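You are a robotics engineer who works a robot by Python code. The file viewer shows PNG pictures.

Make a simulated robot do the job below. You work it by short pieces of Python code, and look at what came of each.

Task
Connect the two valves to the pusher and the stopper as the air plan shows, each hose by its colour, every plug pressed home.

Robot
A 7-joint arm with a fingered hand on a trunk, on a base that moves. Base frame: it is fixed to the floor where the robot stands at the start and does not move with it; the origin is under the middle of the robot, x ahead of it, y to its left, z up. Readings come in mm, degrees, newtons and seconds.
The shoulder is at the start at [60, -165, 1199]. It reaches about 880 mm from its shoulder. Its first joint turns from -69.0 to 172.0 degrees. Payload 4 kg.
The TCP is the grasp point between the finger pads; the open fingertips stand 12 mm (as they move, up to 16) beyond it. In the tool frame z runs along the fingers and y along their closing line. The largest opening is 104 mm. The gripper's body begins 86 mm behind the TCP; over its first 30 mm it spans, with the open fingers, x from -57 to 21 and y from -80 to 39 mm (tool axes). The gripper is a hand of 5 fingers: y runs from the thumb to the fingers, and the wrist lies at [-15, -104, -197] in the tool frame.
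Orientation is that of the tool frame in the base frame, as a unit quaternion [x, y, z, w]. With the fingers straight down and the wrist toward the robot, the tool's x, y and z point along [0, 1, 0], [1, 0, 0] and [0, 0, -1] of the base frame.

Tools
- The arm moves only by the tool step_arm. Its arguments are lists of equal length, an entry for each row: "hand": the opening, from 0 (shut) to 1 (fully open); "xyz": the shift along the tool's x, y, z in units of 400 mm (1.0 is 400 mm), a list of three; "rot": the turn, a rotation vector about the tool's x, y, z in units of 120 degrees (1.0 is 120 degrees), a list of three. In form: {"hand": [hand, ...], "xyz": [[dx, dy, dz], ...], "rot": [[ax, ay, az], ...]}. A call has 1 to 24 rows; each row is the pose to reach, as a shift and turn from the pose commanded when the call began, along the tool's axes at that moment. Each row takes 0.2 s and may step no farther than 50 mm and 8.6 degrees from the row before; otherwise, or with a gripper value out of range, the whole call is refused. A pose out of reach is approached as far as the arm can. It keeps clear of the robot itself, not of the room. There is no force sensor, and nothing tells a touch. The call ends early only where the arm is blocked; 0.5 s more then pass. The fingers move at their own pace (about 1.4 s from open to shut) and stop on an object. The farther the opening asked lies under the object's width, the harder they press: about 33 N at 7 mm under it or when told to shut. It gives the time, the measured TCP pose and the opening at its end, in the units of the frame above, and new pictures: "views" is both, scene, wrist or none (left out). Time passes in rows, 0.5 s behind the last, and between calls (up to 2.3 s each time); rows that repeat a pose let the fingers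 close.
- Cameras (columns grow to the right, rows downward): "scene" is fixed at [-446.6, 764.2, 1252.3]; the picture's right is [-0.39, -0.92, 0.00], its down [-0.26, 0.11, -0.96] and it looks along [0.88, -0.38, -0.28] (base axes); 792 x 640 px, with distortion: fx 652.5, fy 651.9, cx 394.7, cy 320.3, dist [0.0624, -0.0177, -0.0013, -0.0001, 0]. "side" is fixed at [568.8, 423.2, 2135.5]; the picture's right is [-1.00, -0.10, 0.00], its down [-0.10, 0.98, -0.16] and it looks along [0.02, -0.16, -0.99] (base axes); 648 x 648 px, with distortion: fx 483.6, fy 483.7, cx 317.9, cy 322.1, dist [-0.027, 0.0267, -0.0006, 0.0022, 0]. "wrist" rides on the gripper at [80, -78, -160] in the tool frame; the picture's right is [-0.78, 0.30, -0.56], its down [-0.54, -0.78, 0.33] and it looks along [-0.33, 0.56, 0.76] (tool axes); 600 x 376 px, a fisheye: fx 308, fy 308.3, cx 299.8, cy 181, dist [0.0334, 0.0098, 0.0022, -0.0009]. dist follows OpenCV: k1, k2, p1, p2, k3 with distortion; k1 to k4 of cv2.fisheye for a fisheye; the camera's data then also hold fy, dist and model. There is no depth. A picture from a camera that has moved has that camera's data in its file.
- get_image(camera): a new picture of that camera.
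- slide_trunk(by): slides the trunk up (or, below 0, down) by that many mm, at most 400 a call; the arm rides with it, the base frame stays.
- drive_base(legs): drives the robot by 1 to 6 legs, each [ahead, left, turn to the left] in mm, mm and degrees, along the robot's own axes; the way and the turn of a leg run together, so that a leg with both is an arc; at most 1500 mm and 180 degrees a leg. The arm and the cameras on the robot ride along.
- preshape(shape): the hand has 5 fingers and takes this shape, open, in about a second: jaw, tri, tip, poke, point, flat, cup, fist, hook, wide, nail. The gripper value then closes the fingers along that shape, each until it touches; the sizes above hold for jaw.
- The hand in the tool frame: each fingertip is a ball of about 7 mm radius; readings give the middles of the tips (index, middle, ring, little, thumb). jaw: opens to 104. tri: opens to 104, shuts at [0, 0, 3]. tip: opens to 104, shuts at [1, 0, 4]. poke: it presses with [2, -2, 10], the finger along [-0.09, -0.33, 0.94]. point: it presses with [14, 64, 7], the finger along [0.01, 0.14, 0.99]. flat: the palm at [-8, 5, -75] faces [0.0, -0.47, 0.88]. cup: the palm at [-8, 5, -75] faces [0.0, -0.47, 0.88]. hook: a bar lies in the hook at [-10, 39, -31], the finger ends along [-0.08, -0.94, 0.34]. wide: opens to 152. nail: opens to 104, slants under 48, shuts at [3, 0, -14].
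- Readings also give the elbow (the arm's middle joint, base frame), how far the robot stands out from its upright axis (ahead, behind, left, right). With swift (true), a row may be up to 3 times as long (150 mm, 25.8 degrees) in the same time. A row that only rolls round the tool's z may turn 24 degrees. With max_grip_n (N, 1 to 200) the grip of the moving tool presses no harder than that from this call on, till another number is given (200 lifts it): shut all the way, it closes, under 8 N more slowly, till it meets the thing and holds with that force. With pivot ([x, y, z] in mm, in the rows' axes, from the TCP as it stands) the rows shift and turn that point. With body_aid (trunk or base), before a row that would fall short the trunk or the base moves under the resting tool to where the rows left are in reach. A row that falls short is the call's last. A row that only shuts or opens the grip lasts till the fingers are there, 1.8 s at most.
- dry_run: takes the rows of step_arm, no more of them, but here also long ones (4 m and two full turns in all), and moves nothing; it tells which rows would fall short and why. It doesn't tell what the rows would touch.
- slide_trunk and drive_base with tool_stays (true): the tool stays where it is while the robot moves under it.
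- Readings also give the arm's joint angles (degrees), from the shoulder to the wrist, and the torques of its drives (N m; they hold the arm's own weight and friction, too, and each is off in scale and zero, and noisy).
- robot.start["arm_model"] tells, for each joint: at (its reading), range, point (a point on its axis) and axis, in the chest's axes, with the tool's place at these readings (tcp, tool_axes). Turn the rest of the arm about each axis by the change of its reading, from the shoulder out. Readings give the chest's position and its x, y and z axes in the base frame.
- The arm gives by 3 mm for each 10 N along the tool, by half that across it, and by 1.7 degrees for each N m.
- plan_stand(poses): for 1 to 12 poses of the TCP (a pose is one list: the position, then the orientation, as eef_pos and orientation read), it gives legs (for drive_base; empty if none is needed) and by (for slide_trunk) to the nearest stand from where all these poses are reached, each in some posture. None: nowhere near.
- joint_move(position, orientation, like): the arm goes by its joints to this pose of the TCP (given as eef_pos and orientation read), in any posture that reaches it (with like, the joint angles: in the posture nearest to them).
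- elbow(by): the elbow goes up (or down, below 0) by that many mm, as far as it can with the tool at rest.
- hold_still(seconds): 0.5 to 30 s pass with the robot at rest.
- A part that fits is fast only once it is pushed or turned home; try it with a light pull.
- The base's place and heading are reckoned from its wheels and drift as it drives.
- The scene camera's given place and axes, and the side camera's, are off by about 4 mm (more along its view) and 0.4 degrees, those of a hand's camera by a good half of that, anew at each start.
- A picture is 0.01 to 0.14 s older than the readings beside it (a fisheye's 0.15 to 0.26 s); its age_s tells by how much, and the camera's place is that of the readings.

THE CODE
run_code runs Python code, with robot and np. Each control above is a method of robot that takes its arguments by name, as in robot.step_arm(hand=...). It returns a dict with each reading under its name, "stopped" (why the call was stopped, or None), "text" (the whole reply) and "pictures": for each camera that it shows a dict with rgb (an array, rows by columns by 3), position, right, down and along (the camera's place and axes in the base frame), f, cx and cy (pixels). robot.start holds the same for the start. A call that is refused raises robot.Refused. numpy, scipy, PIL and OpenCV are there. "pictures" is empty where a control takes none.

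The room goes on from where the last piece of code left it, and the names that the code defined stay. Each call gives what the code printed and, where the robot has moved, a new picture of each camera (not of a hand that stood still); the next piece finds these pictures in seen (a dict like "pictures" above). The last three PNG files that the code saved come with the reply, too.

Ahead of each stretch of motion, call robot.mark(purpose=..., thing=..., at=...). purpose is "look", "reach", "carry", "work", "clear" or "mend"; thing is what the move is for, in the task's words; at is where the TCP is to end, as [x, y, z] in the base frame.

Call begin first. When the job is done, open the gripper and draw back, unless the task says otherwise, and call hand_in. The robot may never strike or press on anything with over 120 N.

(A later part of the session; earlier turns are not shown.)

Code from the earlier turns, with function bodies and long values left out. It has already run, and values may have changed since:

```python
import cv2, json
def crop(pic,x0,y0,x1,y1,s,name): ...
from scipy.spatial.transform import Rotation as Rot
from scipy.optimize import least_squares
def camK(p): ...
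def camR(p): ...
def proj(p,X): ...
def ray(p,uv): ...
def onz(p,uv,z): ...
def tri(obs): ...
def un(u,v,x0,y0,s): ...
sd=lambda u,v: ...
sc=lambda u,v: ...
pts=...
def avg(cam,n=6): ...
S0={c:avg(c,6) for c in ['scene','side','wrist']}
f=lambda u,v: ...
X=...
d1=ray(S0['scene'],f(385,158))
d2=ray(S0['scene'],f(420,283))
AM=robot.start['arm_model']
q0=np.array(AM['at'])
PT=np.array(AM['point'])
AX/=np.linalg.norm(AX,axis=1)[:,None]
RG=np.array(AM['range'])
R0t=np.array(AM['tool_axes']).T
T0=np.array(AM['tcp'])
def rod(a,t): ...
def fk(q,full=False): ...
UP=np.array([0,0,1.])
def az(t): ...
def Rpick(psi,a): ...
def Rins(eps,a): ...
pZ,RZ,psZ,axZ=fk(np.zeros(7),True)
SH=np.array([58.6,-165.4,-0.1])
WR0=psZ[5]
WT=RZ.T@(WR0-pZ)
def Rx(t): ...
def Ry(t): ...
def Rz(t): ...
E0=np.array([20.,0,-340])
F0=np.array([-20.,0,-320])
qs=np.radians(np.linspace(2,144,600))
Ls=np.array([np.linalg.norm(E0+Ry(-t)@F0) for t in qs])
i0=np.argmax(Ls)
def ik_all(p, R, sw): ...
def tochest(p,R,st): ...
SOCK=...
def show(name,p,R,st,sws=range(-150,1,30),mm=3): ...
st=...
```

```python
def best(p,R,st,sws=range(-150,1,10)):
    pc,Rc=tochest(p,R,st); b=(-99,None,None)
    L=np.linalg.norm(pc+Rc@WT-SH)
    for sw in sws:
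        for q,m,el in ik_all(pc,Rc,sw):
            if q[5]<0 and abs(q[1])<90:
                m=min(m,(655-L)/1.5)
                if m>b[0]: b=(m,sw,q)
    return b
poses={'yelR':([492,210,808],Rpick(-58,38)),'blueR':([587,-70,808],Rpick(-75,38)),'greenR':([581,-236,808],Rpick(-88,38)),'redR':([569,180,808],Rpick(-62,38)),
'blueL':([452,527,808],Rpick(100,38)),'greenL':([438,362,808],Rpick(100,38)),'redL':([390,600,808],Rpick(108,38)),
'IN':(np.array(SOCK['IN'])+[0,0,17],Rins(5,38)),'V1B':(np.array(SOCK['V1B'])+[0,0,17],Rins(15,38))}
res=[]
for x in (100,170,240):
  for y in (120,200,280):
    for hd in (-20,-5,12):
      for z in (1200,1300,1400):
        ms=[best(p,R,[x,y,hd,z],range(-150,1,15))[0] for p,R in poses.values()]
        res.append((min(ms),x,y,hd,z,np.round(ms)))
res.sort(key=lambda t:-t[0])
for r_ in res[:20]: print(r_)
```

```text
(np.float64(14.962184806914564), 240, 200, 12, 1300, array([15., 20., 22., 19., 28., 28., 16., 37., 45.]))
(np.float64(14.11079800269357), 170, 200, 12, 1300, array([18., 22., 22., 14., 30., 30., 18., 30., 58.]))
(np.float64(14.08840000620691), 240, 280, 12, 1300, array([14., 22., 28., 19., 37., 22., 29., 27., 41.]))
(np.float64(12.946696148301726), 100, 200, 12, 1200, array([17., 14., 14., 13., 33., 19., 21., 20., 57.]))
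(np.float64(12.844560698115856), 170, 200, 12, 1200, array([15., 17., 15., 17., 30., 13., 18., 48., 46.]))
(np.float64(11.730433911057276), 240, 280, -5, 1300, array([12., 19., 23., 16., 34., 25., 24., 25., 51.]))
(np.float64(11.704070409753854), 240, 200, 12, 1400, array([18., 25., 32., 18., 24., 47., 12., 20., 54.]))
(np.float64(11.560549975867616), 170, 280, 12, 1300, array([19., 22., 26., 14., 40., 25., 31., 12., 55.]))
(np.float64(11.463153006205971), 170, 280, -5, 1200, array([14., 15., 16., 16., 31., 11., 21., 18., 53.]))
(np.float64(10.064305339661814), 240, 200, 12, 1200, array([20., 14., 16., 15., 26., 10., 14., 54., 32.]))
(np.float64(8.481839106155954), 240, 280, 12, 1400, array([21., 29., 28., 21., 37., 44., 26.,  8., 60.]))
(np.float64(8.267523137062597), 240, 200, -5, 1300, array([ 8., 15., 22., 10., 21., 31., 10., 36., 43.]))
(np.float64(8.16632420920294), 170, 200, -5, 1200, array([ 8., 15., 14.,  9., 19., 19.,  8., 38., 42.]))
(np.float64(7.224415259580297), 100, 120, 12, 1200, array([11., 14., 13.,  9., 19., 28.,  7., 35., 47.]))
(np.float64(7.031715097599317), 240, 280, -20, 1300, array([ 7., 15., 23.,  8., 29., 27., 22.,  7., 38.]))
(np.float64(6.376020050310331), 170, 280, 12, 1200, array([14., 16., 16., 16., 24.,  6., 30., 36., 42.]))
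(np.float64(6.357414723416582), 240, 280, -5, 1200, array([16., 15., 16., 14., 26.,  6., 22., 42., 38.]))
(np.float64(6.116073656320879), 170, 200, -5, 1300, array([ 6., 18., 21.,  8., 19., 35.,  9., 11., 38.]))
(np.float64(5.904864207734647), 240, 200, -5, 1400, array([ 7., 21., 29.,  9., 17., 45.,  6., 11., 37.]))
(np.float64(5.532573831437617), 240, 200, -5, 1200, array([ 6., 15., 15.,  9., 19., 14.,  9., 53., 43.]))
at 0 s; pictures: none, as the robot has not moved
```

```python
robot.mark(purpose="reach",thing="yellow hose's plug",at=[492,210,810])
r=robot.preshape(shape='tip'); print(r['text'])
S1={c:avg(c,4) for c in ['scene','side','wrist']}
crop(S1['scene'],530,0,720,170,6,'a.png')
crop(S1['wrist'],200,80,480,376,3.5,'b.png')
crop(S1['side'],470,260,648,400,6,'c.png')
```

```text
clock: 0.9
eef_pos: [189.0, 249.4, 1231.0]
orientation: [0.707, 0.707, -0.001, -0.001]
width: 103.0
shape: tip
fingertips: [[0.6, 57.9, 3.5], [-9.2, -4.2, -42.8], [-25.1, -8.8, -50.4], [-36.6, -8.8, -55.8], [-0.2, -58.8, 2.3]]
joint angles: [141.3, -18.8, -68.4, 98.6, 106.4, -104.2, 121.9]
joint torques: [6.83, 9.26, 5.41, -4.87, -0.61, -0.39, -0.05]
elbow: [252.6, -38.0, 1449.6]
trunk travel left (down, up): [-694.0, 216.0]
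robot x, y, heading: [2.7, 1.2, 0.2]
stands out: [334.0, 240.0, 286.0, 240.0]
chest position: [0.9, 0.2, 1199.0]
chest axes: [[1.0, 0.0, -0.0011], [0.0, 1.0, -0.0003], [0.0011, 0.0003, 1.0]]
at 1 s; pictures: scene, wrist, side, a.png, b.png, c.png
```

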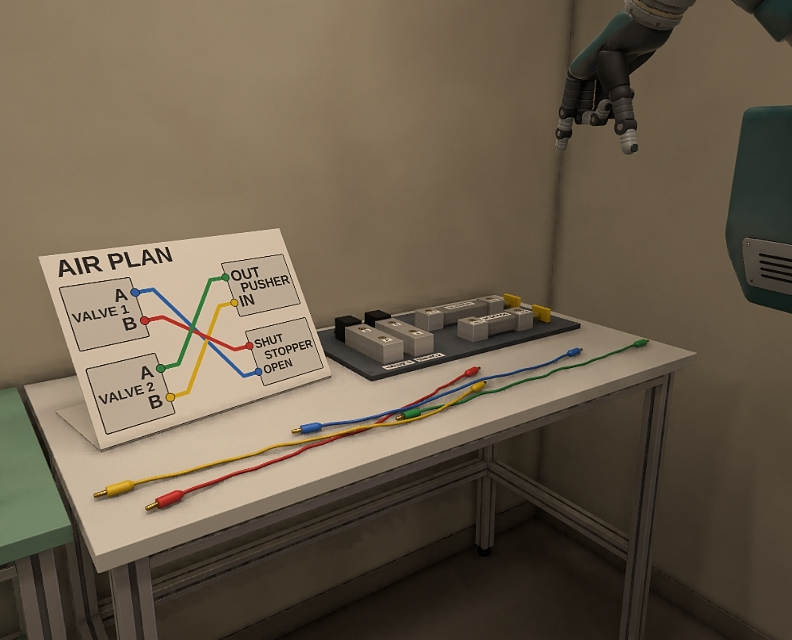

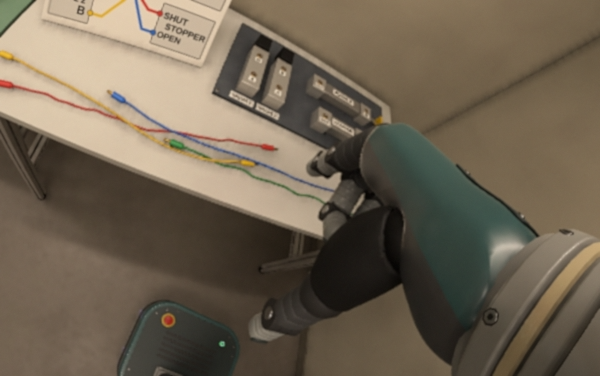

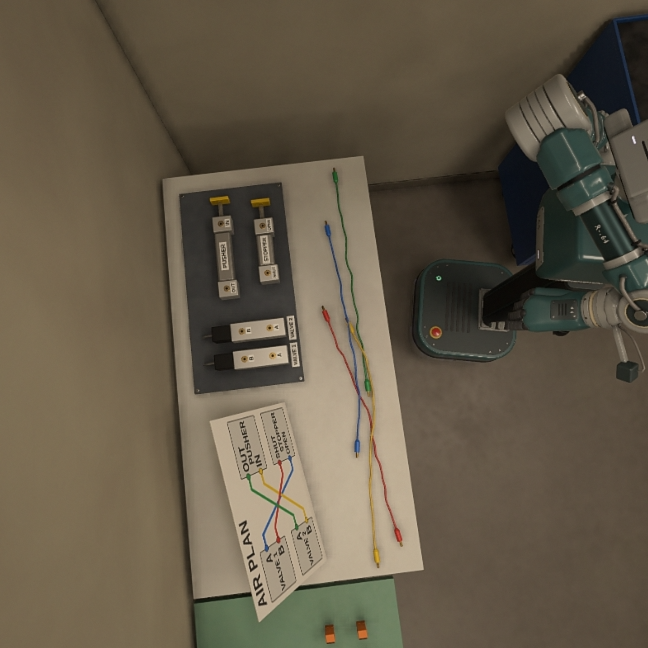

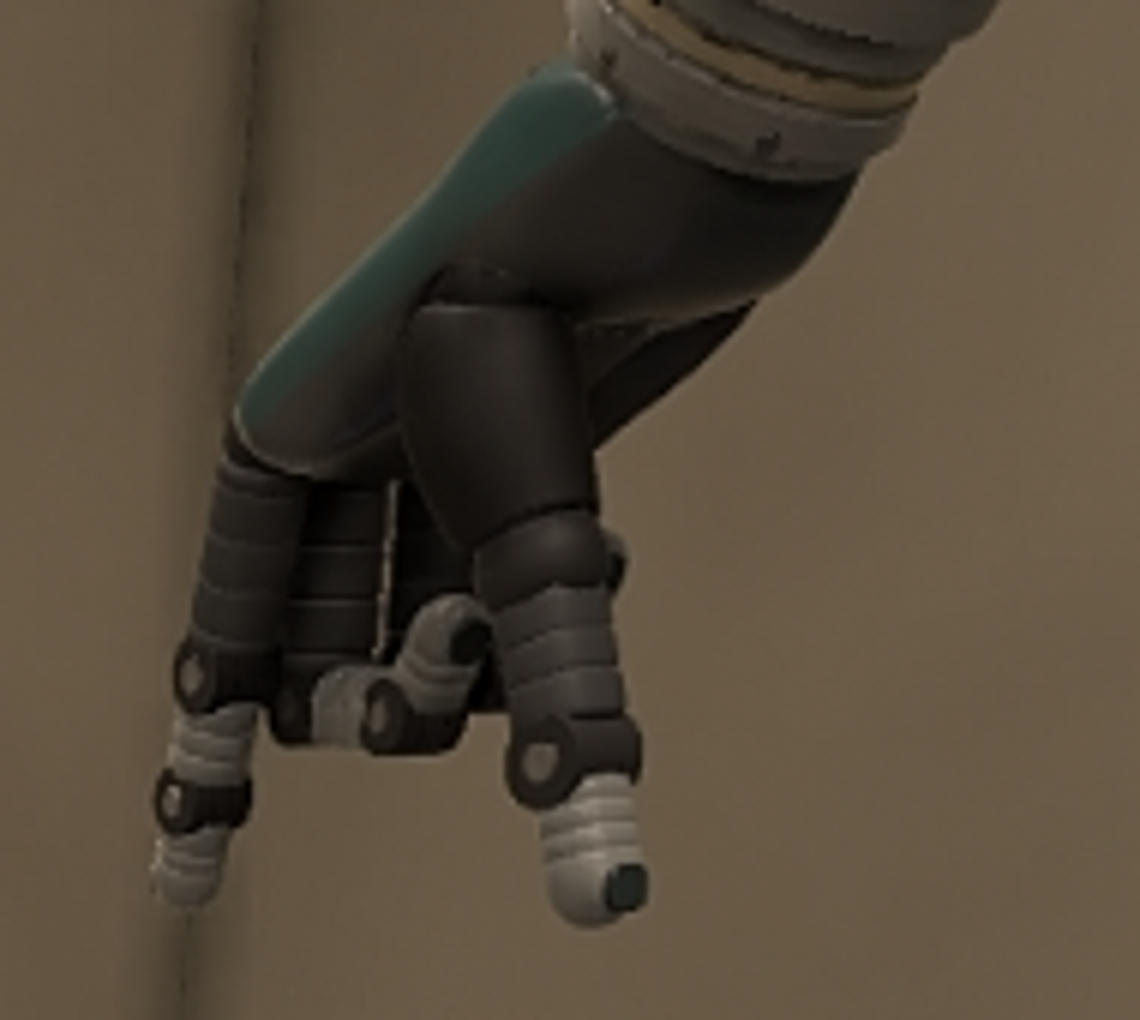

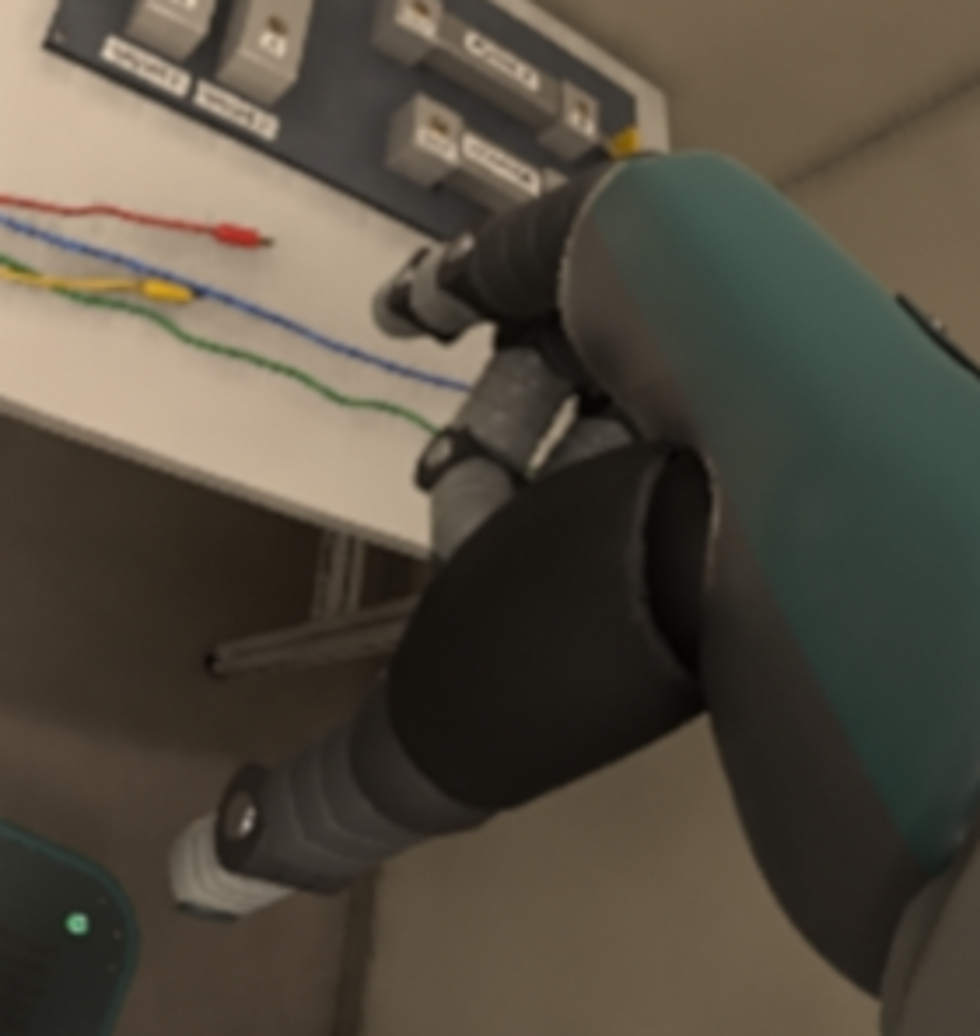

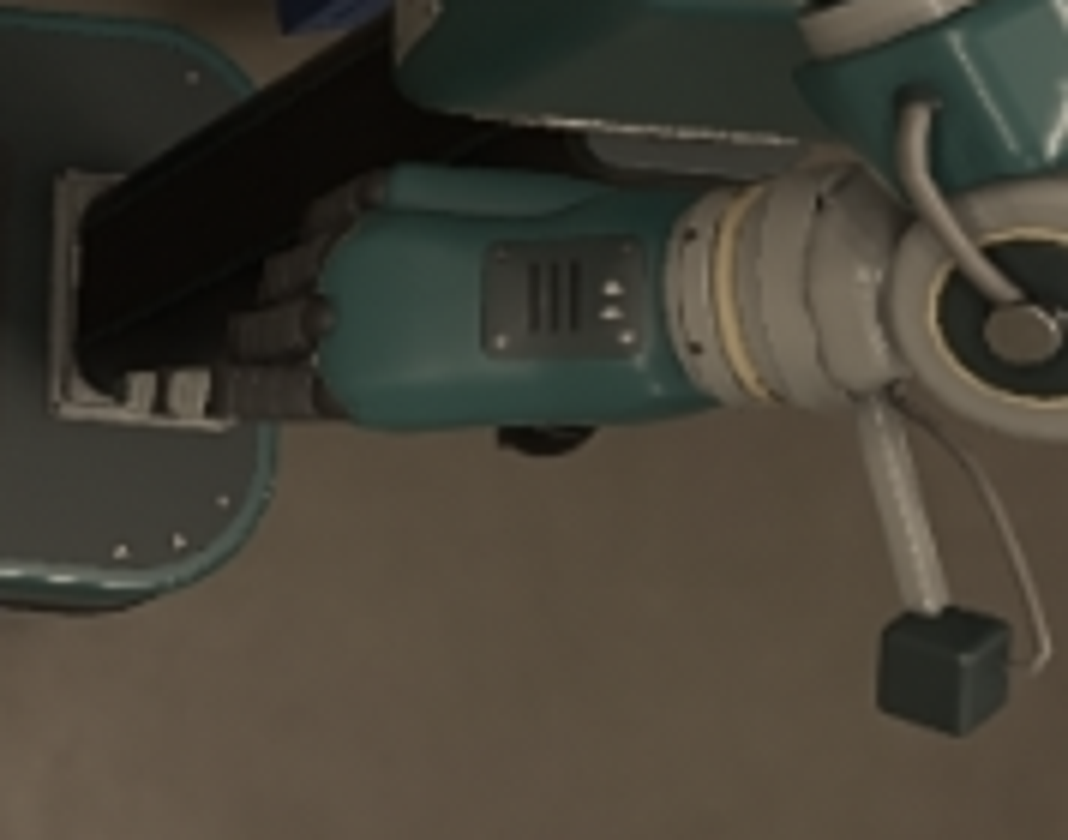

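```python
robot.mark(purpose="reach",thing="yellow hose's plug",at=[492,210,810])
r=robot.drive_base(legs=[[218,195,12]]); print(r['text'])
r=robot.slide_trunk(by=100); print(r['text'])
LAST=r
```

```text
clock: 3.4
eef_pos: [334.0, 505.0, 1230.2]
orientation: [0.628, 0.778, -0.001, 0.0]
width: 103.8
shape: tip
fingertips: [[1.9, 58.9, 2.1], [-9.0, -4.8, -46.9], [-25.1, -6.7, -55.2], [-36.0, -8.3, -62.0], [0.3, -60.2, 2.5]]
joint angles: [141.3, -18.8, -68.4, 98.5, 106.4, -104.1, 121.9]
joint torques: [6.43, 9.43, 5.34, -4.69, -0.56, -0.43, 0.02]
elbow: [452.5, 236.2, 1449.6]
trunk travel left (down, up): [-694.0, 216.0]
robot x, y, heading: [199.3, 223.0, 11.9]
stands out: [335.0, 240.0, 286.0, 240.0]
chest position: [201.9, 221.9, 1198.8]
chest axes: [[0.978, 0.2085, -0.0015], [-0.2085, 0.978, -0.0005], [0.0014, 0.0008, 1.0]]
clock: 5.2
eef_pos: [334.0, 506.1, 1328.8]
orientation: [0.628, 0.778, -0.001, 0.0]
width: 103.8
shape: tip
fingertips: [[1.9, 58.9, 2.1], [-9.0, -4.8, -46.9], [-25.1, -6.7, -55.2], [-36.0, -8.3, -62.0], [0.3, -60.2, 2.5]]
joint angles: [141.2, -18.8, -68.5, 98.6, 106.3, -104.0, 121.9]
joint torques: [7.25, 9.61, 5.63, -4.88, -0.51, -0.48, -0.06]
elbow: [455.1, 240.5, 1548.3]
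trunk travel left (down, up): [-794.0, 116.0]
robot x, y, heading: [199.6, 223.3, 11.9]
stands out: [335.0, 240.0, 286.0, 240.0]
chest position: [201.3, 222.4, 1299.7]
chest axes: [[0.978, 0.2085, -0.0012], [-0.2085, 0.978, -0.0004], [0.0011, 0.0007, 1.0]]
at 5 s; pictures: scene, wrist, side
```

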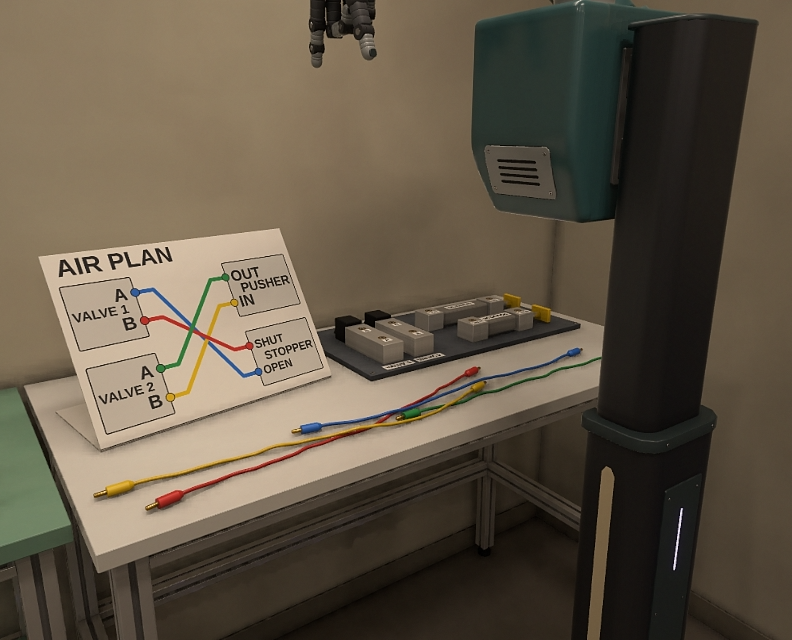

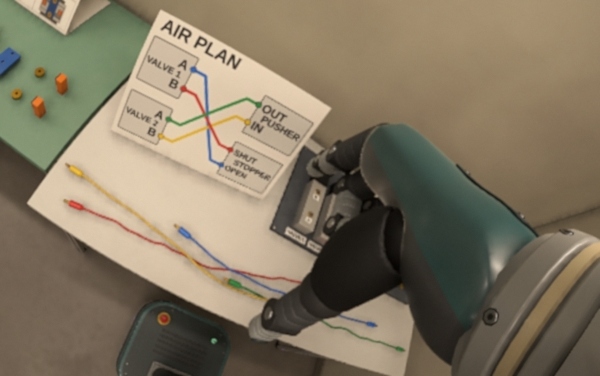

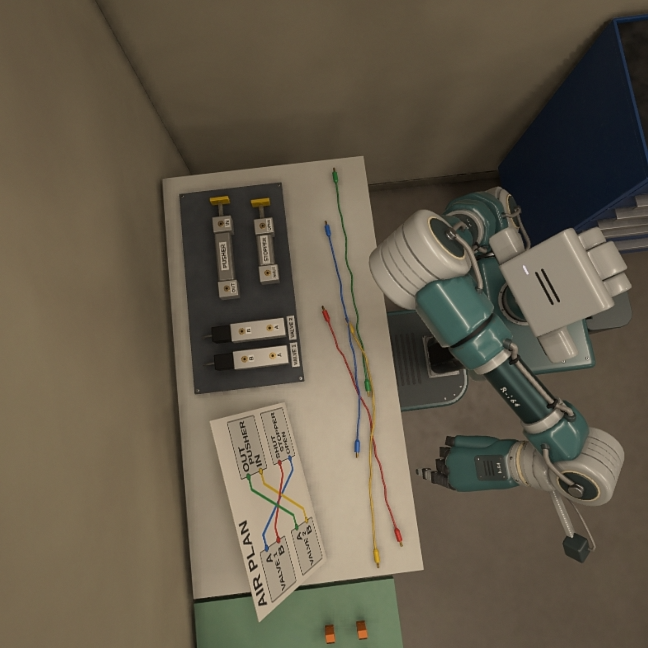

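```python
crop(S0['side'],335,305,375,350,20,'a.png')
crop(S0['scene'],455,365,505,405,20,'b.png')
g=lambda u,v:un(u,v,310,290,4)
A_=onz(S0['side'],g(171,175),810); B_=onz(S0['side'],g(145,118),810); print(A_,B_,np.degrees(np.arctan2(*(B_-A_)[1::-1])))
def stand(r=None):
    r=r or LAST; c=r['chest position']; ax=r['chest axes'][0]; return [c[0],c[1],np.degrees(np.arctan2(ax[1],ax[0])),c[2]]
def world(p,st): return Rz(np.radians(st[2]))@p+np.array([st[0],st[1],st[3]])
CAM=np.array([80,-78,-160.])
def jpath(qa,qb,st,n=11):
    for t in np.linspace(0,1,n):
        q=np.array(qa)*(1-t)+np.array(qb)*t; p,R,ps,_=fk(q,True)
        print(round(t,1),'tcp',world(p,st).round(),'cam',world(p+R@CAM,st).round(),'wr',world(ps[5],st).round(),'el',world(ps[3],st).round())
st=stand(); A=36
Rp=Rpick(-58,A); pp=np.array([492,210,880.])
show('pre',pp,Rp,st,range(-150,-80,10)); show('pick',[492,210,808],Rp,st,range(-150,-80,10))
m,sw,q=best(pp,Rp,st); print(m,sw,q); jpath(LAST['joint angles'],q,st)
```

```text
[492.15 228.36 810.  ] [513.58 190.29 810.  ] -60.621066927616596
pre reach 460.0
    -130 [  89.   -7. -142.   99.  117.  -77.  -98.] 5 [ 394. -109.  -19.]
    -130 [  89.   -7. -142.   99.  -63.   77.   82.] 5 [ 394. -109.  -19.]
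    -120 [  85.   -2. -135.   99.  111.  -85.  -94.] 12 [ 395. -140.  -47.]
    -120 [  85.   -2. -135.   99.  -69.   85.   86.] 12 [ 395. -140.  -47.]
    -110 [  79.    3. -128.   99.  104.  -92.  -92.] 19 [ 390. -168.  -77.]
    -110 [  79.    3. -128.   99.  -76.   92.   88.] 19 [ 390. -168.  -77.]
    -100 [  73.    7. -121.   99.   98. -100.  -91.] 15 [ 380. -191. -109.]
    -100 [  73.    7. -121.   99.  -82.  100.   89.] 15 [ 380. -191. -109.]
    -90 [  66.   11. -113.   99.   92. -107.  -90.] 8 [ 365. -210. -143.]
    -90 [  66.   11. -113.   99.  -88.  107.   90.] 8 [ 365. -210. -143.]
pick reach 505.0
    -120 [  75.   -5. -140.   87.  107.  -82.  -98.] 7 [ 381. -124. -101.]
    -120 [  75.   -5. -140.   87.  -73.   82.   82.] 7 [ 381. -124. -101.]
    -110 [  71.    0. -133.   87.  100.  -89.  -97.] 14 [ 375. -151. -125.]
    -110 [  71.    0. -133.   87.  -80.   89.   83.] 14 [ 375. -151. -125.]
    -100 [  65.    4. -125.   87.   93.  -96.  -96.] 19 [ 363. -174. -152.]
    -100 [  65.    4. -125.   87.  -87.   96.   84.] 19 [ 363. -174. -152.]
    -90 [  60.    8. -117.   87.   86. -103.  -96.] 12 [ 347. -193. -179.]
    -90 [  60.    8. -117.   87.  -94.  103.   84.] 12 [ 347. -193. -179.]
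18.50878573079271 -110 [  79.04    3.05 -128.49   98.95  104.36  -92.04  -92.13]
0.0 tcp [ 332.  505. 1331.] cam [ 239.  567. 1491.] wr [ 233.  469. 1529.] el [ 454.  237. 1551.]
0.1 tcp [ 373.  490. 1302.] cam [ 272.  568. 1449.] wr [ 288.  483. 1509.] el [ 487.  232. 1530.]
0.2 tcp [ 412.  470. 1270.] cam [ 302.  556. 1405.] wr [ 341.  494. 1480.] el [ 517.  227. 1506.]
0.3 tcp [ 449.  446. 1233.] cam [ 331.  532. 1362.] wr [ 391.  500. 1443.] el [ 544.  220. 1478.]
0.4 tcp [ 481.  419. 1193.] cam [ 359.  499. 1323.] wr [ 435.  500. 1396.] el [ 567.  212. 1446.]
0.5 tcp [ 508.  390. 1148.] cam [ 390.  460. 1287.] wr [ 472.  495. 1343.] el [ 587.  203. 1412.]
0.6 tcp [ 528.  360. 1099.] cam [ 423.  420. 1253.] wr [ 501.  483. 1284.] el [ 603.  193. 1376.]
0.7 tcp [ 539.  328. 1046.] cam [ 459.  380. 1216.] wr [ 520.  465. 1221.] el [ 614.  182. 1338.]
0.8 tcp [537. 293. 989.] cam [ 494.  343. 1173.] wr [ 529.  441. 1157.] el [ 620.  169. 1300.]
0.9 tcp [522. 254. 933.] cam [ 524.  309. 1120.] wr [ 526.  410. 1093.] el [ 621.  155. 1261.]
1.0 tcp [493. 210. 880.] cam [ 543.  276. 1057.] wr [ 513.  374. 1031.] el [ 618.  140. 1223.]
at 5 s; pictures: a.png, b.png
```

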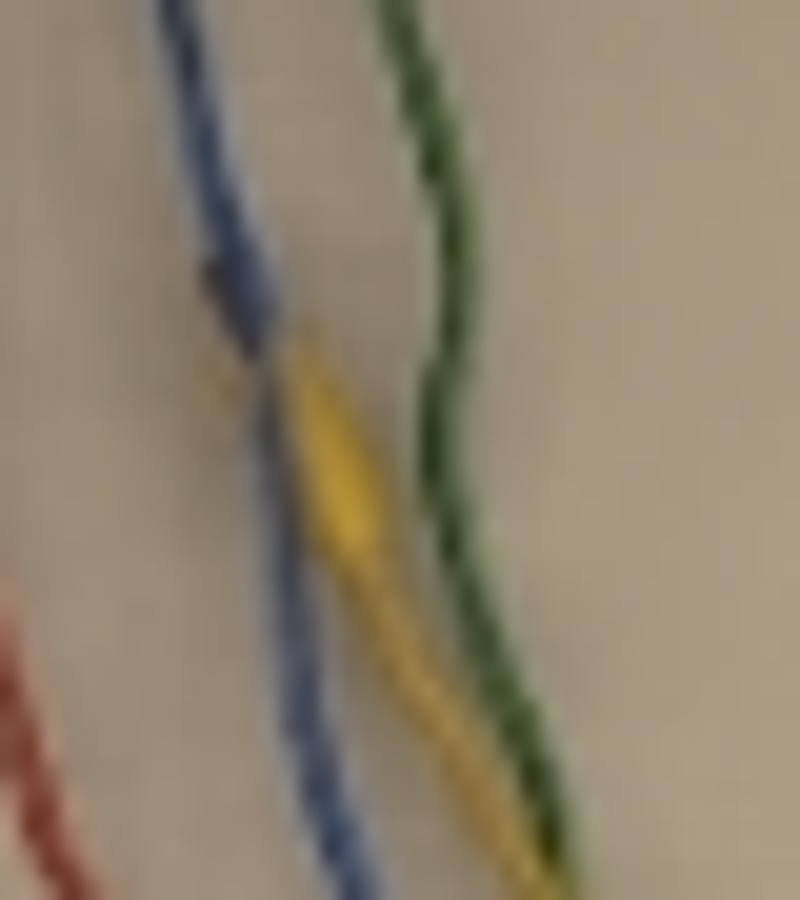

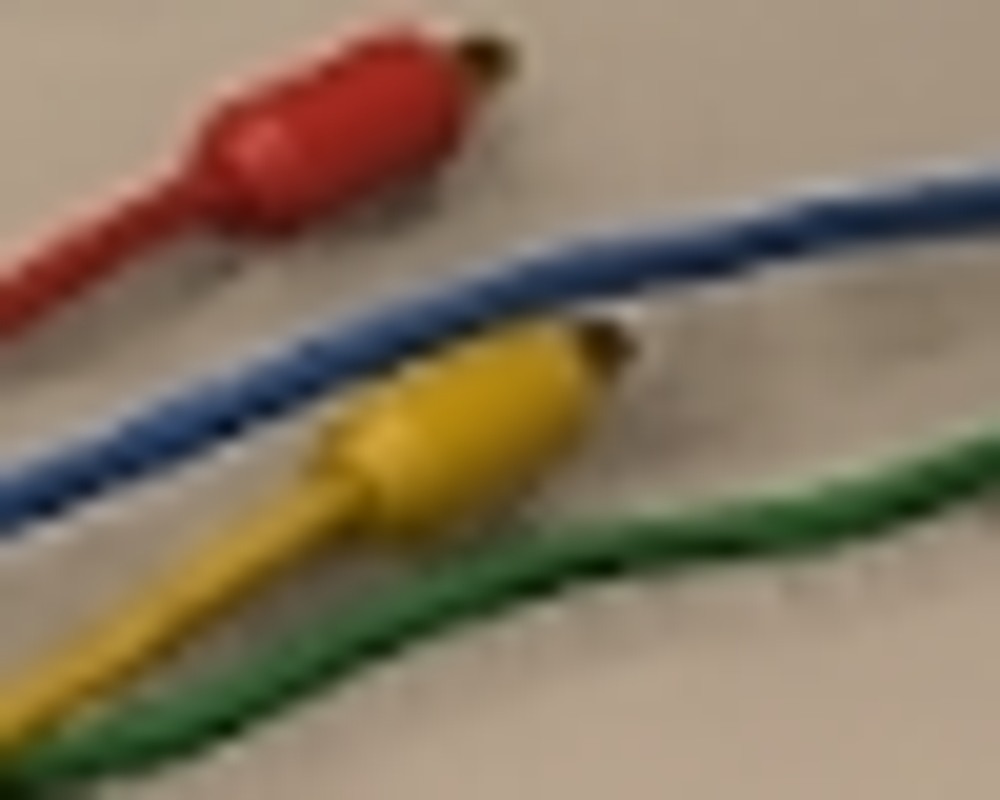

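```python
# relative correction of the two fixed cameras from matched points
M=[(sd(*a),sc(*b)) for a,b in pts.values()]+[((363.5,156),(696,353)),((423.5,570),(97,556)),((377,555),(120,488)),((398,535),(169,499)),((357.5,446),(310,427.5)),((211,420),(280,228)),((260,620),(39,256)),((285,403),(331,376))]
def adj(p,d):
    q=dict(p); R=camR(p)@Rot.from_rotvec(np.radians(d[3:6])).as_matrix().T
    q['position']=p['position']+d[:3]; q['right'],q['down'],q['along']=R; return q
def resf(x):
    a=adj(S0['side'],x[:6]); b=adj(S0['scene'],x[6:12]); o=[]
    Xs=x[12:].reshape(-1,3)
    o+=list((proj(a,Xs)-np.array([m[0] for m in M])).ravel()/.4); o+=list((proj(b,Xs)-np.array([m[1] for m in M])).ravel()/.4)
    o+=list((Xs[:8,2]-Xs[:8,2].mean())/.3)
    o+=list(x[:12]/np.array([3,3,5,.25,.25,.25,5,3,3,.25,.25,.25])); return np.array(o)
X0=np.array([tri([(S0['side'],a),(S0['scene'],b)])[0] for a,b in M])
so=least_squares(resf,np.r_[np.zeros(12),X0.ravel()],loss='soft_l1'); print(so.x[:12]); print(so.x[12:].reshape(-1,3))
DS={'side':so.x[:6],'scene':so.x[6:12]}
def cmask(rgb,col):
    h=cv2.cvtColor(rgb,cv2.COLOR_RGB2HSV).astype(int); H,S_,V=h[...,0],h[...,1],h[...,2]
    r,g_,b=[rgb[...,i].astype(float) for i in range(3)]
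    if col=='blue': return (b>r+3)
    if col=='green': return (g_>r+6)&(g_>b+8)
    if col=='red': return (r>1.7*g_)&(r>70)
    if col=='yellow': return (S_>135)&(H>15)&(H<30)&(V>100)
a=adj(S0['side'],DS['side']); b=adj(S0['scene'],DS['scene'])
for col in ['blue','green','yellow','red']:
    ma=cmask(a['rgb'],col); mb=cv2.GaussianBlur(cmask(b['rgb'],col).astype(np.float32),(0,0),1.0)
    o=[]
    for v in range(175,565,12):
        us=np.where(ma[v,315:410])[0]+315
        if len(us)==0: continue
        zs=np.arange(795,850,.5); X=np.array([onz(a,(us.mean(),v),z) for z in zs]); uv=proj(b,X).astype(np.float32)
        s=cv2.remap(mb,uv[:,:1].copy(),uv[:,1:].copy(),cv2.INTER_LINEAR).ravel()
        if s.max()>.2: w=(s>s.max()*.6)*s; o.append(((X*w[:,None]).sum(0)/w.sum()).round().astype(int).tolist())
    print(col,o)
```

```text
[-0.45 -0.87  0.51  0.   -0.11 -0.09  1.26  0.87 -0.18  0.07  0.28  0.36]
[[ 703.93  312.79  847.49]
 [ 777.84  328.14  847.45]
 [ 720.41  239.22  847.49]
 [ 794.45  254.39  847.5 ]
 [ 849.86  140.4   847.41]
 [ 890.62  -42.82  847.55]
 [ 743.56   86.88  847.5 ]
 [ 772.83  -47.57  847.47]
 [ 572.48  181.67  802.6 ]
 [ 590.85  -67.92  802.3 ]
 [ 585.34 -234.87  802.47]
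 [ 495.58  211.94  806.22]
 [ 441.06  365.46  803.9 ]
 [ 624.95  364.7   808.74]
 [ 745.13 -187.08  808.96]
 [ 505.86 -309.25  795.4 ]
 [ 256.13  826.01  794.99]
 [ 380.68  800.53  803.76]
 [ 329.74  745.66  803.28]
 [ 454.16  530.66  803.87]
 [ 799.3   484.58 1061.61]
 [ 646.96  877.11 1061.98]
 [ 659.68  433.85  799.57]]
blue [[586, -52, 804], [574, -17, 802], [562, 17, 800], [553, 52, 800], [539, 87, 805], [535, 121, 804], [525, 155, 807], [512, 189, 812], [497, 254, 807], [485, 287, 807], [477, 319, 805], [472, 351, 798], [463, 383, 803], [460, 416, 801], [458, 448, 801], [458, 480, 801], [457, 511, 803], [454, 543, 804]]
green [[586, -238, 803], [577, -201, 803], [569, -165, 800], [561, -129, 798], [549, -93, 799], [539, -58, 799], [534, -22, 798], [531, 13, 798], [515, 48, 799], [508, 82, 799], [502, 117, 799], [492, 151, 799], [482, 184, 799], [480, 218, 800], [466, 251, 799], [452, 316, 802], [444, 349, 804]]
yellow [[495, 220, 806], [476, 252, 804], [456, 284, 804], [445, 315, 799], [437, 348, 798], [426, 380, 801], [419, 444, 806], [419, 476, 806], [420, 508, 802], [417, 539, 804], [415, 601, 804], [413, 633, 799], [409, 663, 800], [397, 723, 801], [389, 781, 803], [381, 810, 804]]
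red [[567, 193, 803], [550, 225, 802], [536, 257, 799], [514, 289, 800], [499, 321, 799], [484, 352, 799], [447, 414, 799], [429, 445, 798], [421, 476, 800], [416, 508, 798], [407, 539, 799], [393, 569, 799], [382, 599, 799], [374, 629, 798], [370, 660, 798], [330, 746, 804]]
at 5 s; pictures: none, as the robot has not moved
```

```python
A=39
A_=onz(a,sd(678,345),802); B_=onz(a,sd(663,287),802); psi=np.degrees(np.arctan2(*(B_-A_)[1::-1])); print(A_,B_,psi)
st=stand(); Rp=Rpick(psi,A); pp=np.array([588,-66,905.])
m,sw,q=best(pp,Rp,st); print(m,sw,q); print(best([588,-66,806],Rp,st)); jpath(LAST['joint angles'],q,st,6)
robot.mark(purpose="reach",thing="blue hose's plug",at=[588,-66,808])
r=robot.joint_move(position=pp.tolist(),orientation=Rot.from_matrix(Rp).as_quat().tolist(),like=q.tolist()); print(r['text']); LAST=r
W=[]
def snap(n=4,cam='wrist'):
    p=avg(cam,n); p['rd']=LAST
    if cam=='wrist': W.append(p)
    return p
p=snap(); crop(p,0,0,600,376,2.3,'a.png')
```

```text
[584.11 -49.66 802.  ] [599.01 -92.34 802.  ] -70.7499885300184
15.512335031454796 -120 [  85.19   50.26 -131.49  105.83   84.2   -98.27 -113.87]
(np.float64(22.314199692105504), -120, array([  67.86,   44.16, -124.69,   90.19,   77.64,  -92.66, -116.64]))
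0.0 tcp [ 332.  505. 1331.] cam [ 239.  567. 1491.] wr [ 233.  469. 1529.] el [ 454.  237. 1551.]
0.2 tcp [ 476.  447. 1310.] cam [ 360.  531. 1443.] wr [ 390.  461. 1516.] el [ 533.  174. 1519.]
0.4 tcp [ 602.  347. 1245.] cam [ 473.  432. 1365.] wr [ 538.  419. 1447.] el [ 591.  103. 1462.]
0.6 tcp [ 680.  218. 1143.] cam [ 564.  290. 1283.] wr [ 646.  339. 1328.] el [ 618.   26. 1392.]
0.8 tcp [ 683.   76. 1019.] cam [ 630.  138. 1196.] wr [ 685.  228. 1184.] el [ 609.  -52. 1322.]
1.0 tcp [589. -66. 905.] cam [ 649.   -4. 1080.] wr [ 642.   97. 1049.] el [ 568. -126. 1268.]
clock: 11.1
eef_pos: [588.8, -65.7, 905.7]
orientation: [0.769, -0.546, 0.272, 0.191]
width: 103.8
shape: tip
fingertips: [[1.9, 58.9, 2.1], [-9.0, -4.8, -46.9], [-25.1, -6.7, -55.2], [-36.0, -8.3, -62.0], [0.3, -60.2, 2.5]]
joint angles: [84.7, 51.2, -129.7, 107.2, 83.7, -99.8, -113.0]
joint torques: [13.07, 1.23, 4.72, 1.52, 0.28, -1.0, 0.01]
elbow: [564.8, -130.6, 1261.4]
trunk travel left (down, up): [-794.0, 116.0]
robot x, y, heading: [199.5, 223.3, 11.9]
stands out: [464.0, 240.0, 240.0, 504.0]
chest position: [203.0, 218.3, 1295.9]
chest axes: [[0.978, 0.2085, -0.0021], [-0.2085, 0.978, 0.0031], [0.0027, -0.0025, 1.0]]
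at 11 s; pictures: scene, wrist, side, a.png
```

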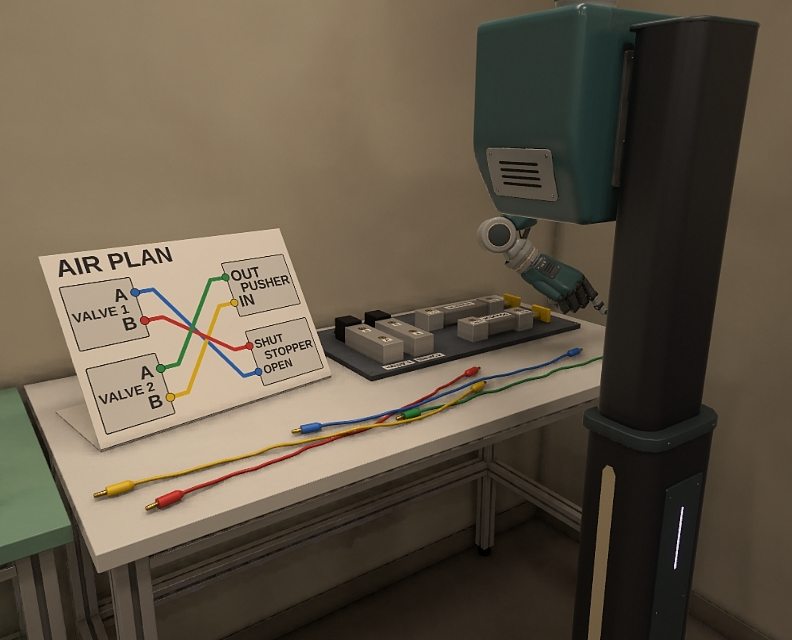

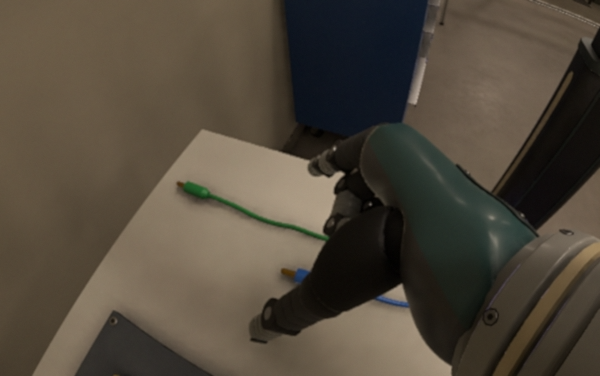

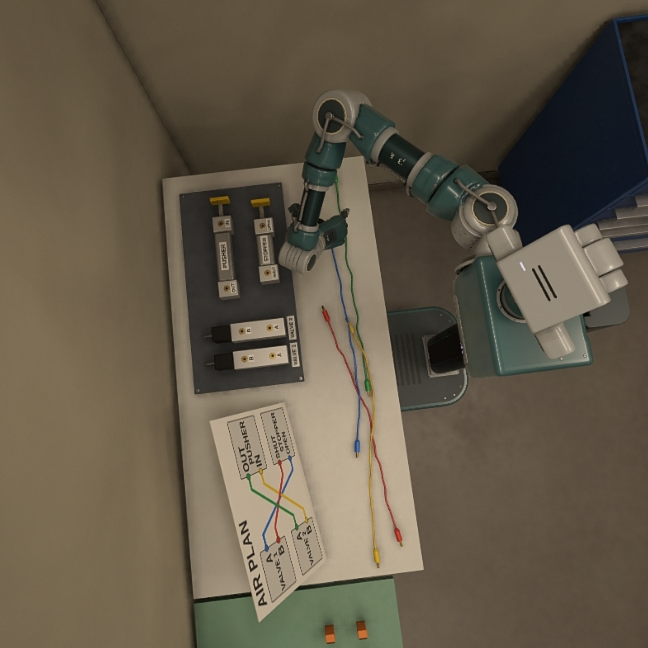

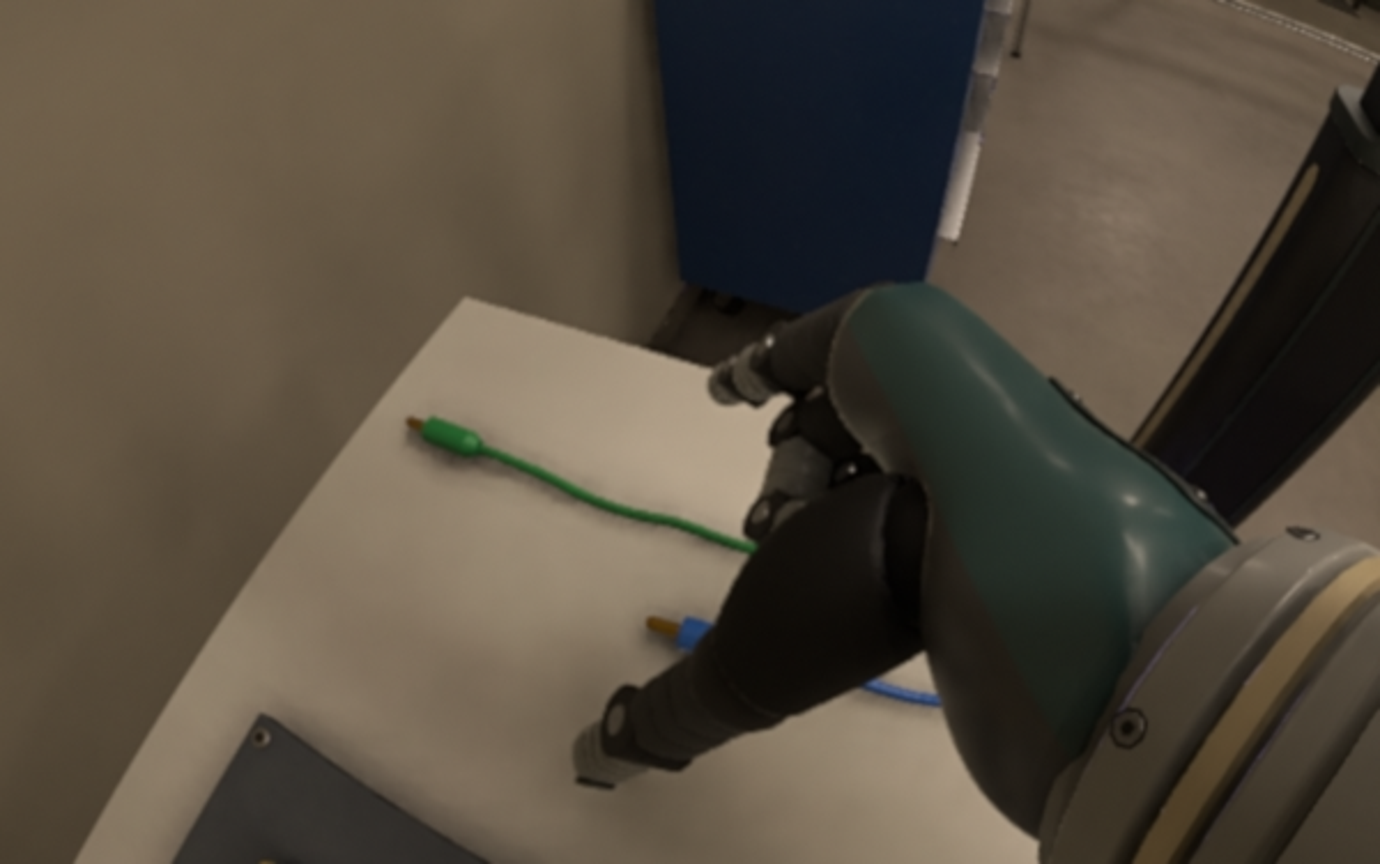

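```python
w=lambda u,v:un(u,v,0,0,2.3)
p=W[-1]; print(p['position'],camR(p))
def pose(r): return np.array(r['eef_pos'],float),Rot.from_quat(r['orientation']).as_matrix()
pe,Re=pose(LAST); print('cam in tool',Re.T@(p['position']-pe),camR(p)@Re)
for z in (795,798,801,804):
    print(z,'corner',onz(p,w(465,297),z),'green',onz(p,w(450,437),z+6.5),'screw',onz(p,w(262,738),z+13.5),'bluetip',onz(p,w(648,622),z+6.5))
print('ref',[505.9,-309.2],[585.3,-234.9],[745.1,-187.1],B_)
crop(p,260,245,320,300,16,'a.png'); crop(p,165,165,225,215,16,'b.png'); crop(S0['side'],315,212,345,247,25,'c.png')
```

```text
[ 648.4   -6.  1081.3] [[-0.59  0.8  -0.05]
 [ 0.67  0.45 -0.59]
 [-0.45 -0.39 -0.8 ]]
cam in tool [  81.4   -76.57 -159.57] [[-0.78  0.3  -0.56]
 [-0.53 -0.78  0.33]
 [-0.33  0.56  0.76]]
795 corner [ 493.13 -313.46  795.  ] green [ 571.32 -234.71  801.5 ] screw [ 735.84 -187.76  808.5 ] bluetip [586.74 -92.51 801.5 ]
798 corner [ 494.76 -310.23  798.  ] green [ 572.15 -232.26  804.5 ] screw [ 734.88 -185.76  811.5 ] bluetip [587.4  -91.58 804.5 ]
801 corner [ 496.38 -307.01  801.  ] green [ 572.98 -229.81  807.5 ] screw [ 733.92 -183.76  814.5 ] bluetip [588.06 -90.65 807.5 ]
804 corner [ 498.01 -303.79  804.  ] green [ 573.8  -227.35  810.5 ] screw [ 732.96 -181.76  817.5 ] bluetip [588.72 -89.73 810.5 ]
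ref [505.9, -309.2] [585.3, -234.9] [745.1, -187.1] [599.01 -92.34 802.  ]
at 11 s; pictures: a.png, b.png, c.png
```

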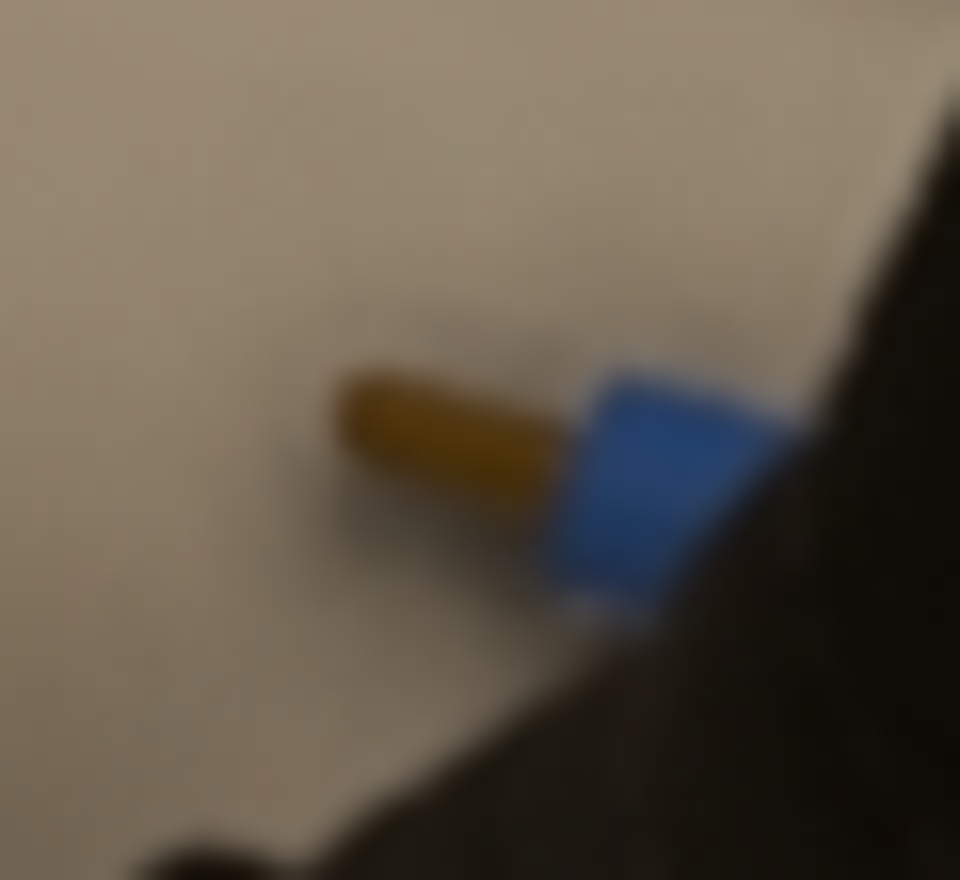

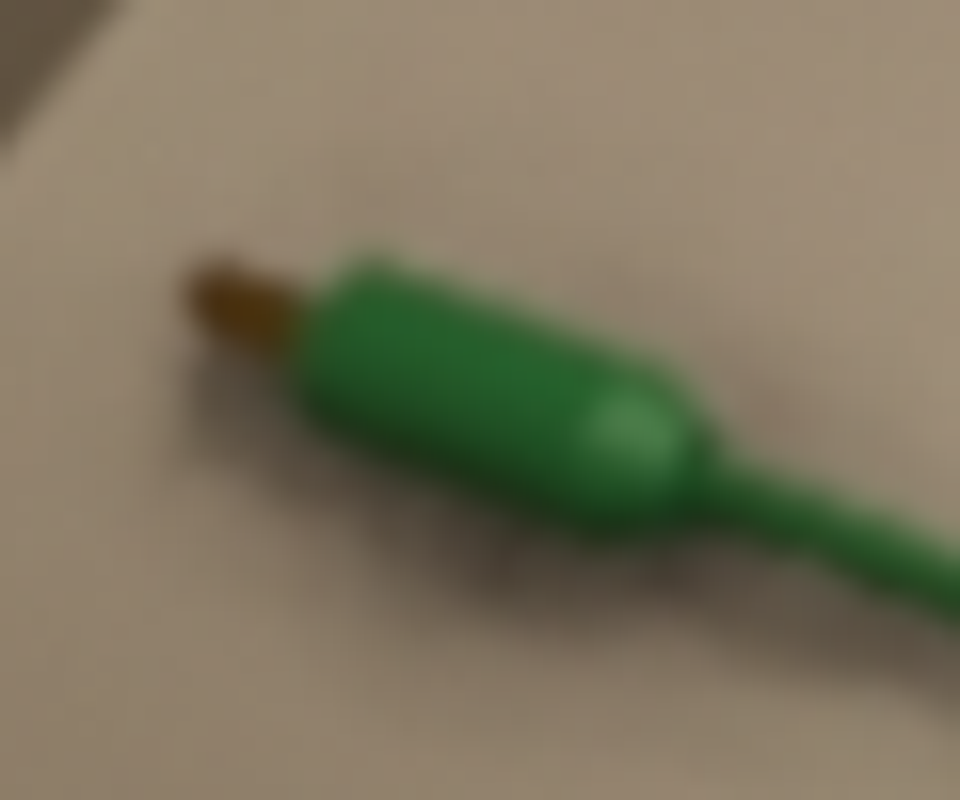

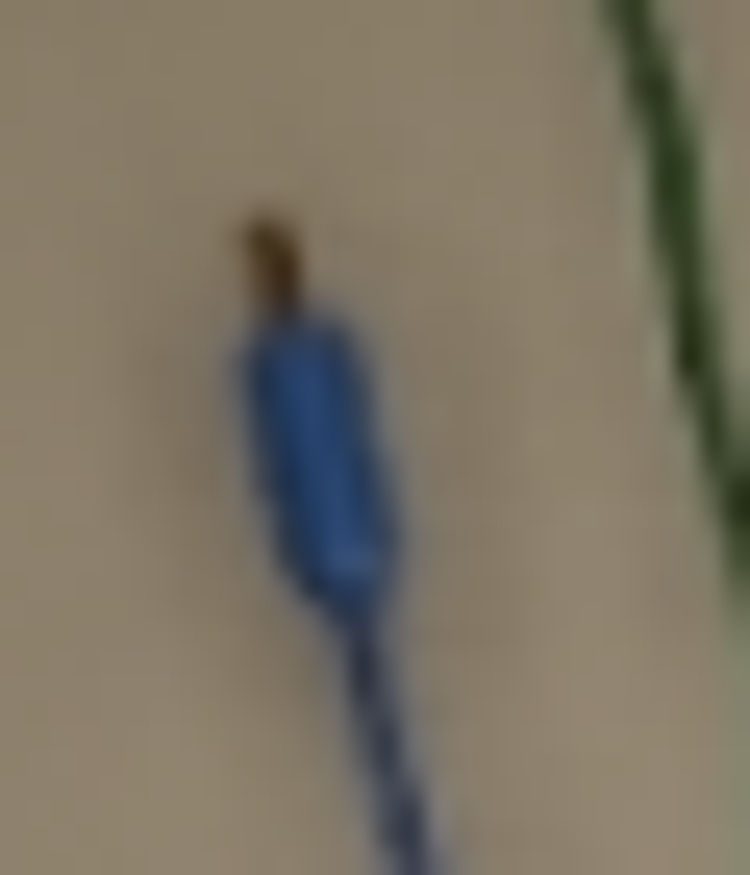

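```python
from scipy.spatial.transform import Slerp
from scipy.interpolate import CubicSpline, PchipInterpolator
CMD=[pp.copy(),Rp.copy()]; HAND=1.0
def rows(ps,Rs,hs):
    p0,R0=CMD
    return dict(hand=[float(h) for h in hs],xyz=[(R0.T@(p-p0)/400).tolist() for p in ps],rot=[(np.degrees(Rot.from_matrix(R0.T@R).as_rotvec())/120).tolist() for R in Rs])
def path(wps,vmax=40,wmax=7,nmin=2,hand=None,hfrac=.7,ease=.6):
    # wps: list of (p,R); smooth curve from the commanded pose
    P_=np.array([CMD[0]]+[np.array(w_[0],float) for w_ in wps]); R_=Rot.from_matrix([CMD[1]]+[w_[1] for w_ in wps])
    seg=np.maximum(np.linalg.norm(np.diff(P_,axis=0),axis=1)/vmax,np.degrees((R_[:-1].inv()*R_[1:]).magnitude())/wmax); seg=np.maximum(seg,1e-3)
    T=np.r_[0,np.cumsum(seg)]; fp=PchipInterpolator(T,P_); fr=Slerp(T,R_)
    n=max(nmin,int(np.ceil(T[-1])))
    while True:
        s=np.arange(n+1)/n; s=(1-ease)*s+ease*(3*s**2-2*s**3); t=np.clip(s*T[-1],0,T[-1])
        ps=fp(t); Rs=fr(t)
        if np.linalg.norm(np.diff(ps,axis=0),axis=1).max()<min(49,vmax*1.25) and np.degrees((Rs[:-1].inv()*Rs[1:]).magnitude()).max()<min(8.5,wmax*1.25): break
        n+=1
    h1=HAND if hand is None else hand
    hs=HAND+(h1-HAND)*np.clip(np.arange(1,n+1)/(n*hfrac),0,1)
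    return ps[1:],Rs[1:].as_matrix(),hs
def dry(ps,Rs,hs):
    k=max(1,int(np.ceil(len(ps)/24))); idx=sorted(set(list(range(len(ps)-1,-1,-k))))
    return robot.dry_run(**rows(ps[idx],Rs[idx],hs[idx]))['text']
def run(ps,Rs,hs,**kw):
    global LAST,HAND
    for i in range(0,len(ps),24):
        j=min(i+24,len(ps))
        r=robot.step_arm(**rows(ps[i:j],Rs[i:j],hs[i:j]),**kw); LAST=r
        CMD[0]=np.array(ps[j-1]); CMD[1]=np.array(Rs[j-1]); HAND=float(hs[j-1])
        if r['stopped']: print('STOPPED',r['stopped'],r['text']); return r
    rep(); return r
def rep():
    r=LAST; pe,Re=pose(r)
    print('eef',pe,'err',pe-CMD[0],np.degrees(Rot.from_matrix(Re@CMD[1].T).as_rotvec()),'w',r['width'],'tips',r['fingertips'][0],r['fingertips'][4],'\n q',r['joint angles'],'tq',r['joint torques'],'chest z',r['chest position'][2])
def go(wps,kw={},**k): return run(*path(wps,**k),**kw)
TZ=800.; FT=np.array([.7,0,3.5]); GR=30.
tip=onz(W[-1],un(340,400,260,245,16),TZ+6.5); print(tip)
psi=-70.5; G=tip-az(psi)*GR; Rp=Rpick(psi,A); tgt=G-Rp@FT
robot.mark(purpose="reach",thing="blue hose's plug",at=tgt.tolist())
pl=path([(tgt-Rp[:,2]*40+UP*2,Rp)],hand=.31,nmin=6,vmax=20); print(dry(*pl))
run(*pl)
p=snap(); crop(p,200,180,360,320,7,'a.png')
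pe,Re=pose(LAST); print('cam in tool',Re.T@(p['position']-pe),CMD[1].T@(p['position']-CMD[0]))
```

```text
[587.73 -91.86 806.5 ]
every row is in reach
fingertips at the last pose, as now bent (base frame): [[514.0, -59.0, 841.0], [560.0, -1.0, 873.0], [557.0, 16.0, 869.0], [554.0, 29.0, 867.0], [625.0, -18.0, 840.0]]
eef [567.7 -36.5 840.3] err [-0.69  0.77 -1.57] [ 0.05 -0.18 -0.26] w 29.6 tips [1.0, 18.8, 3.5] [-0.4, -20.9, 2.8] 
 q [74.7, 43.4, -128.6, 100.8, 82.4, -94.4, -108.3] tq [12.92, 2.49, 4.43, 2.06, 0.29, -0.81, -0.03] chest z 1295.9
cam in tool [  82.42  -77.82 -161.22] [  81.09  -77.02 -160.59]
at 13 s; pictures: scene, wrist, side, a.png
```

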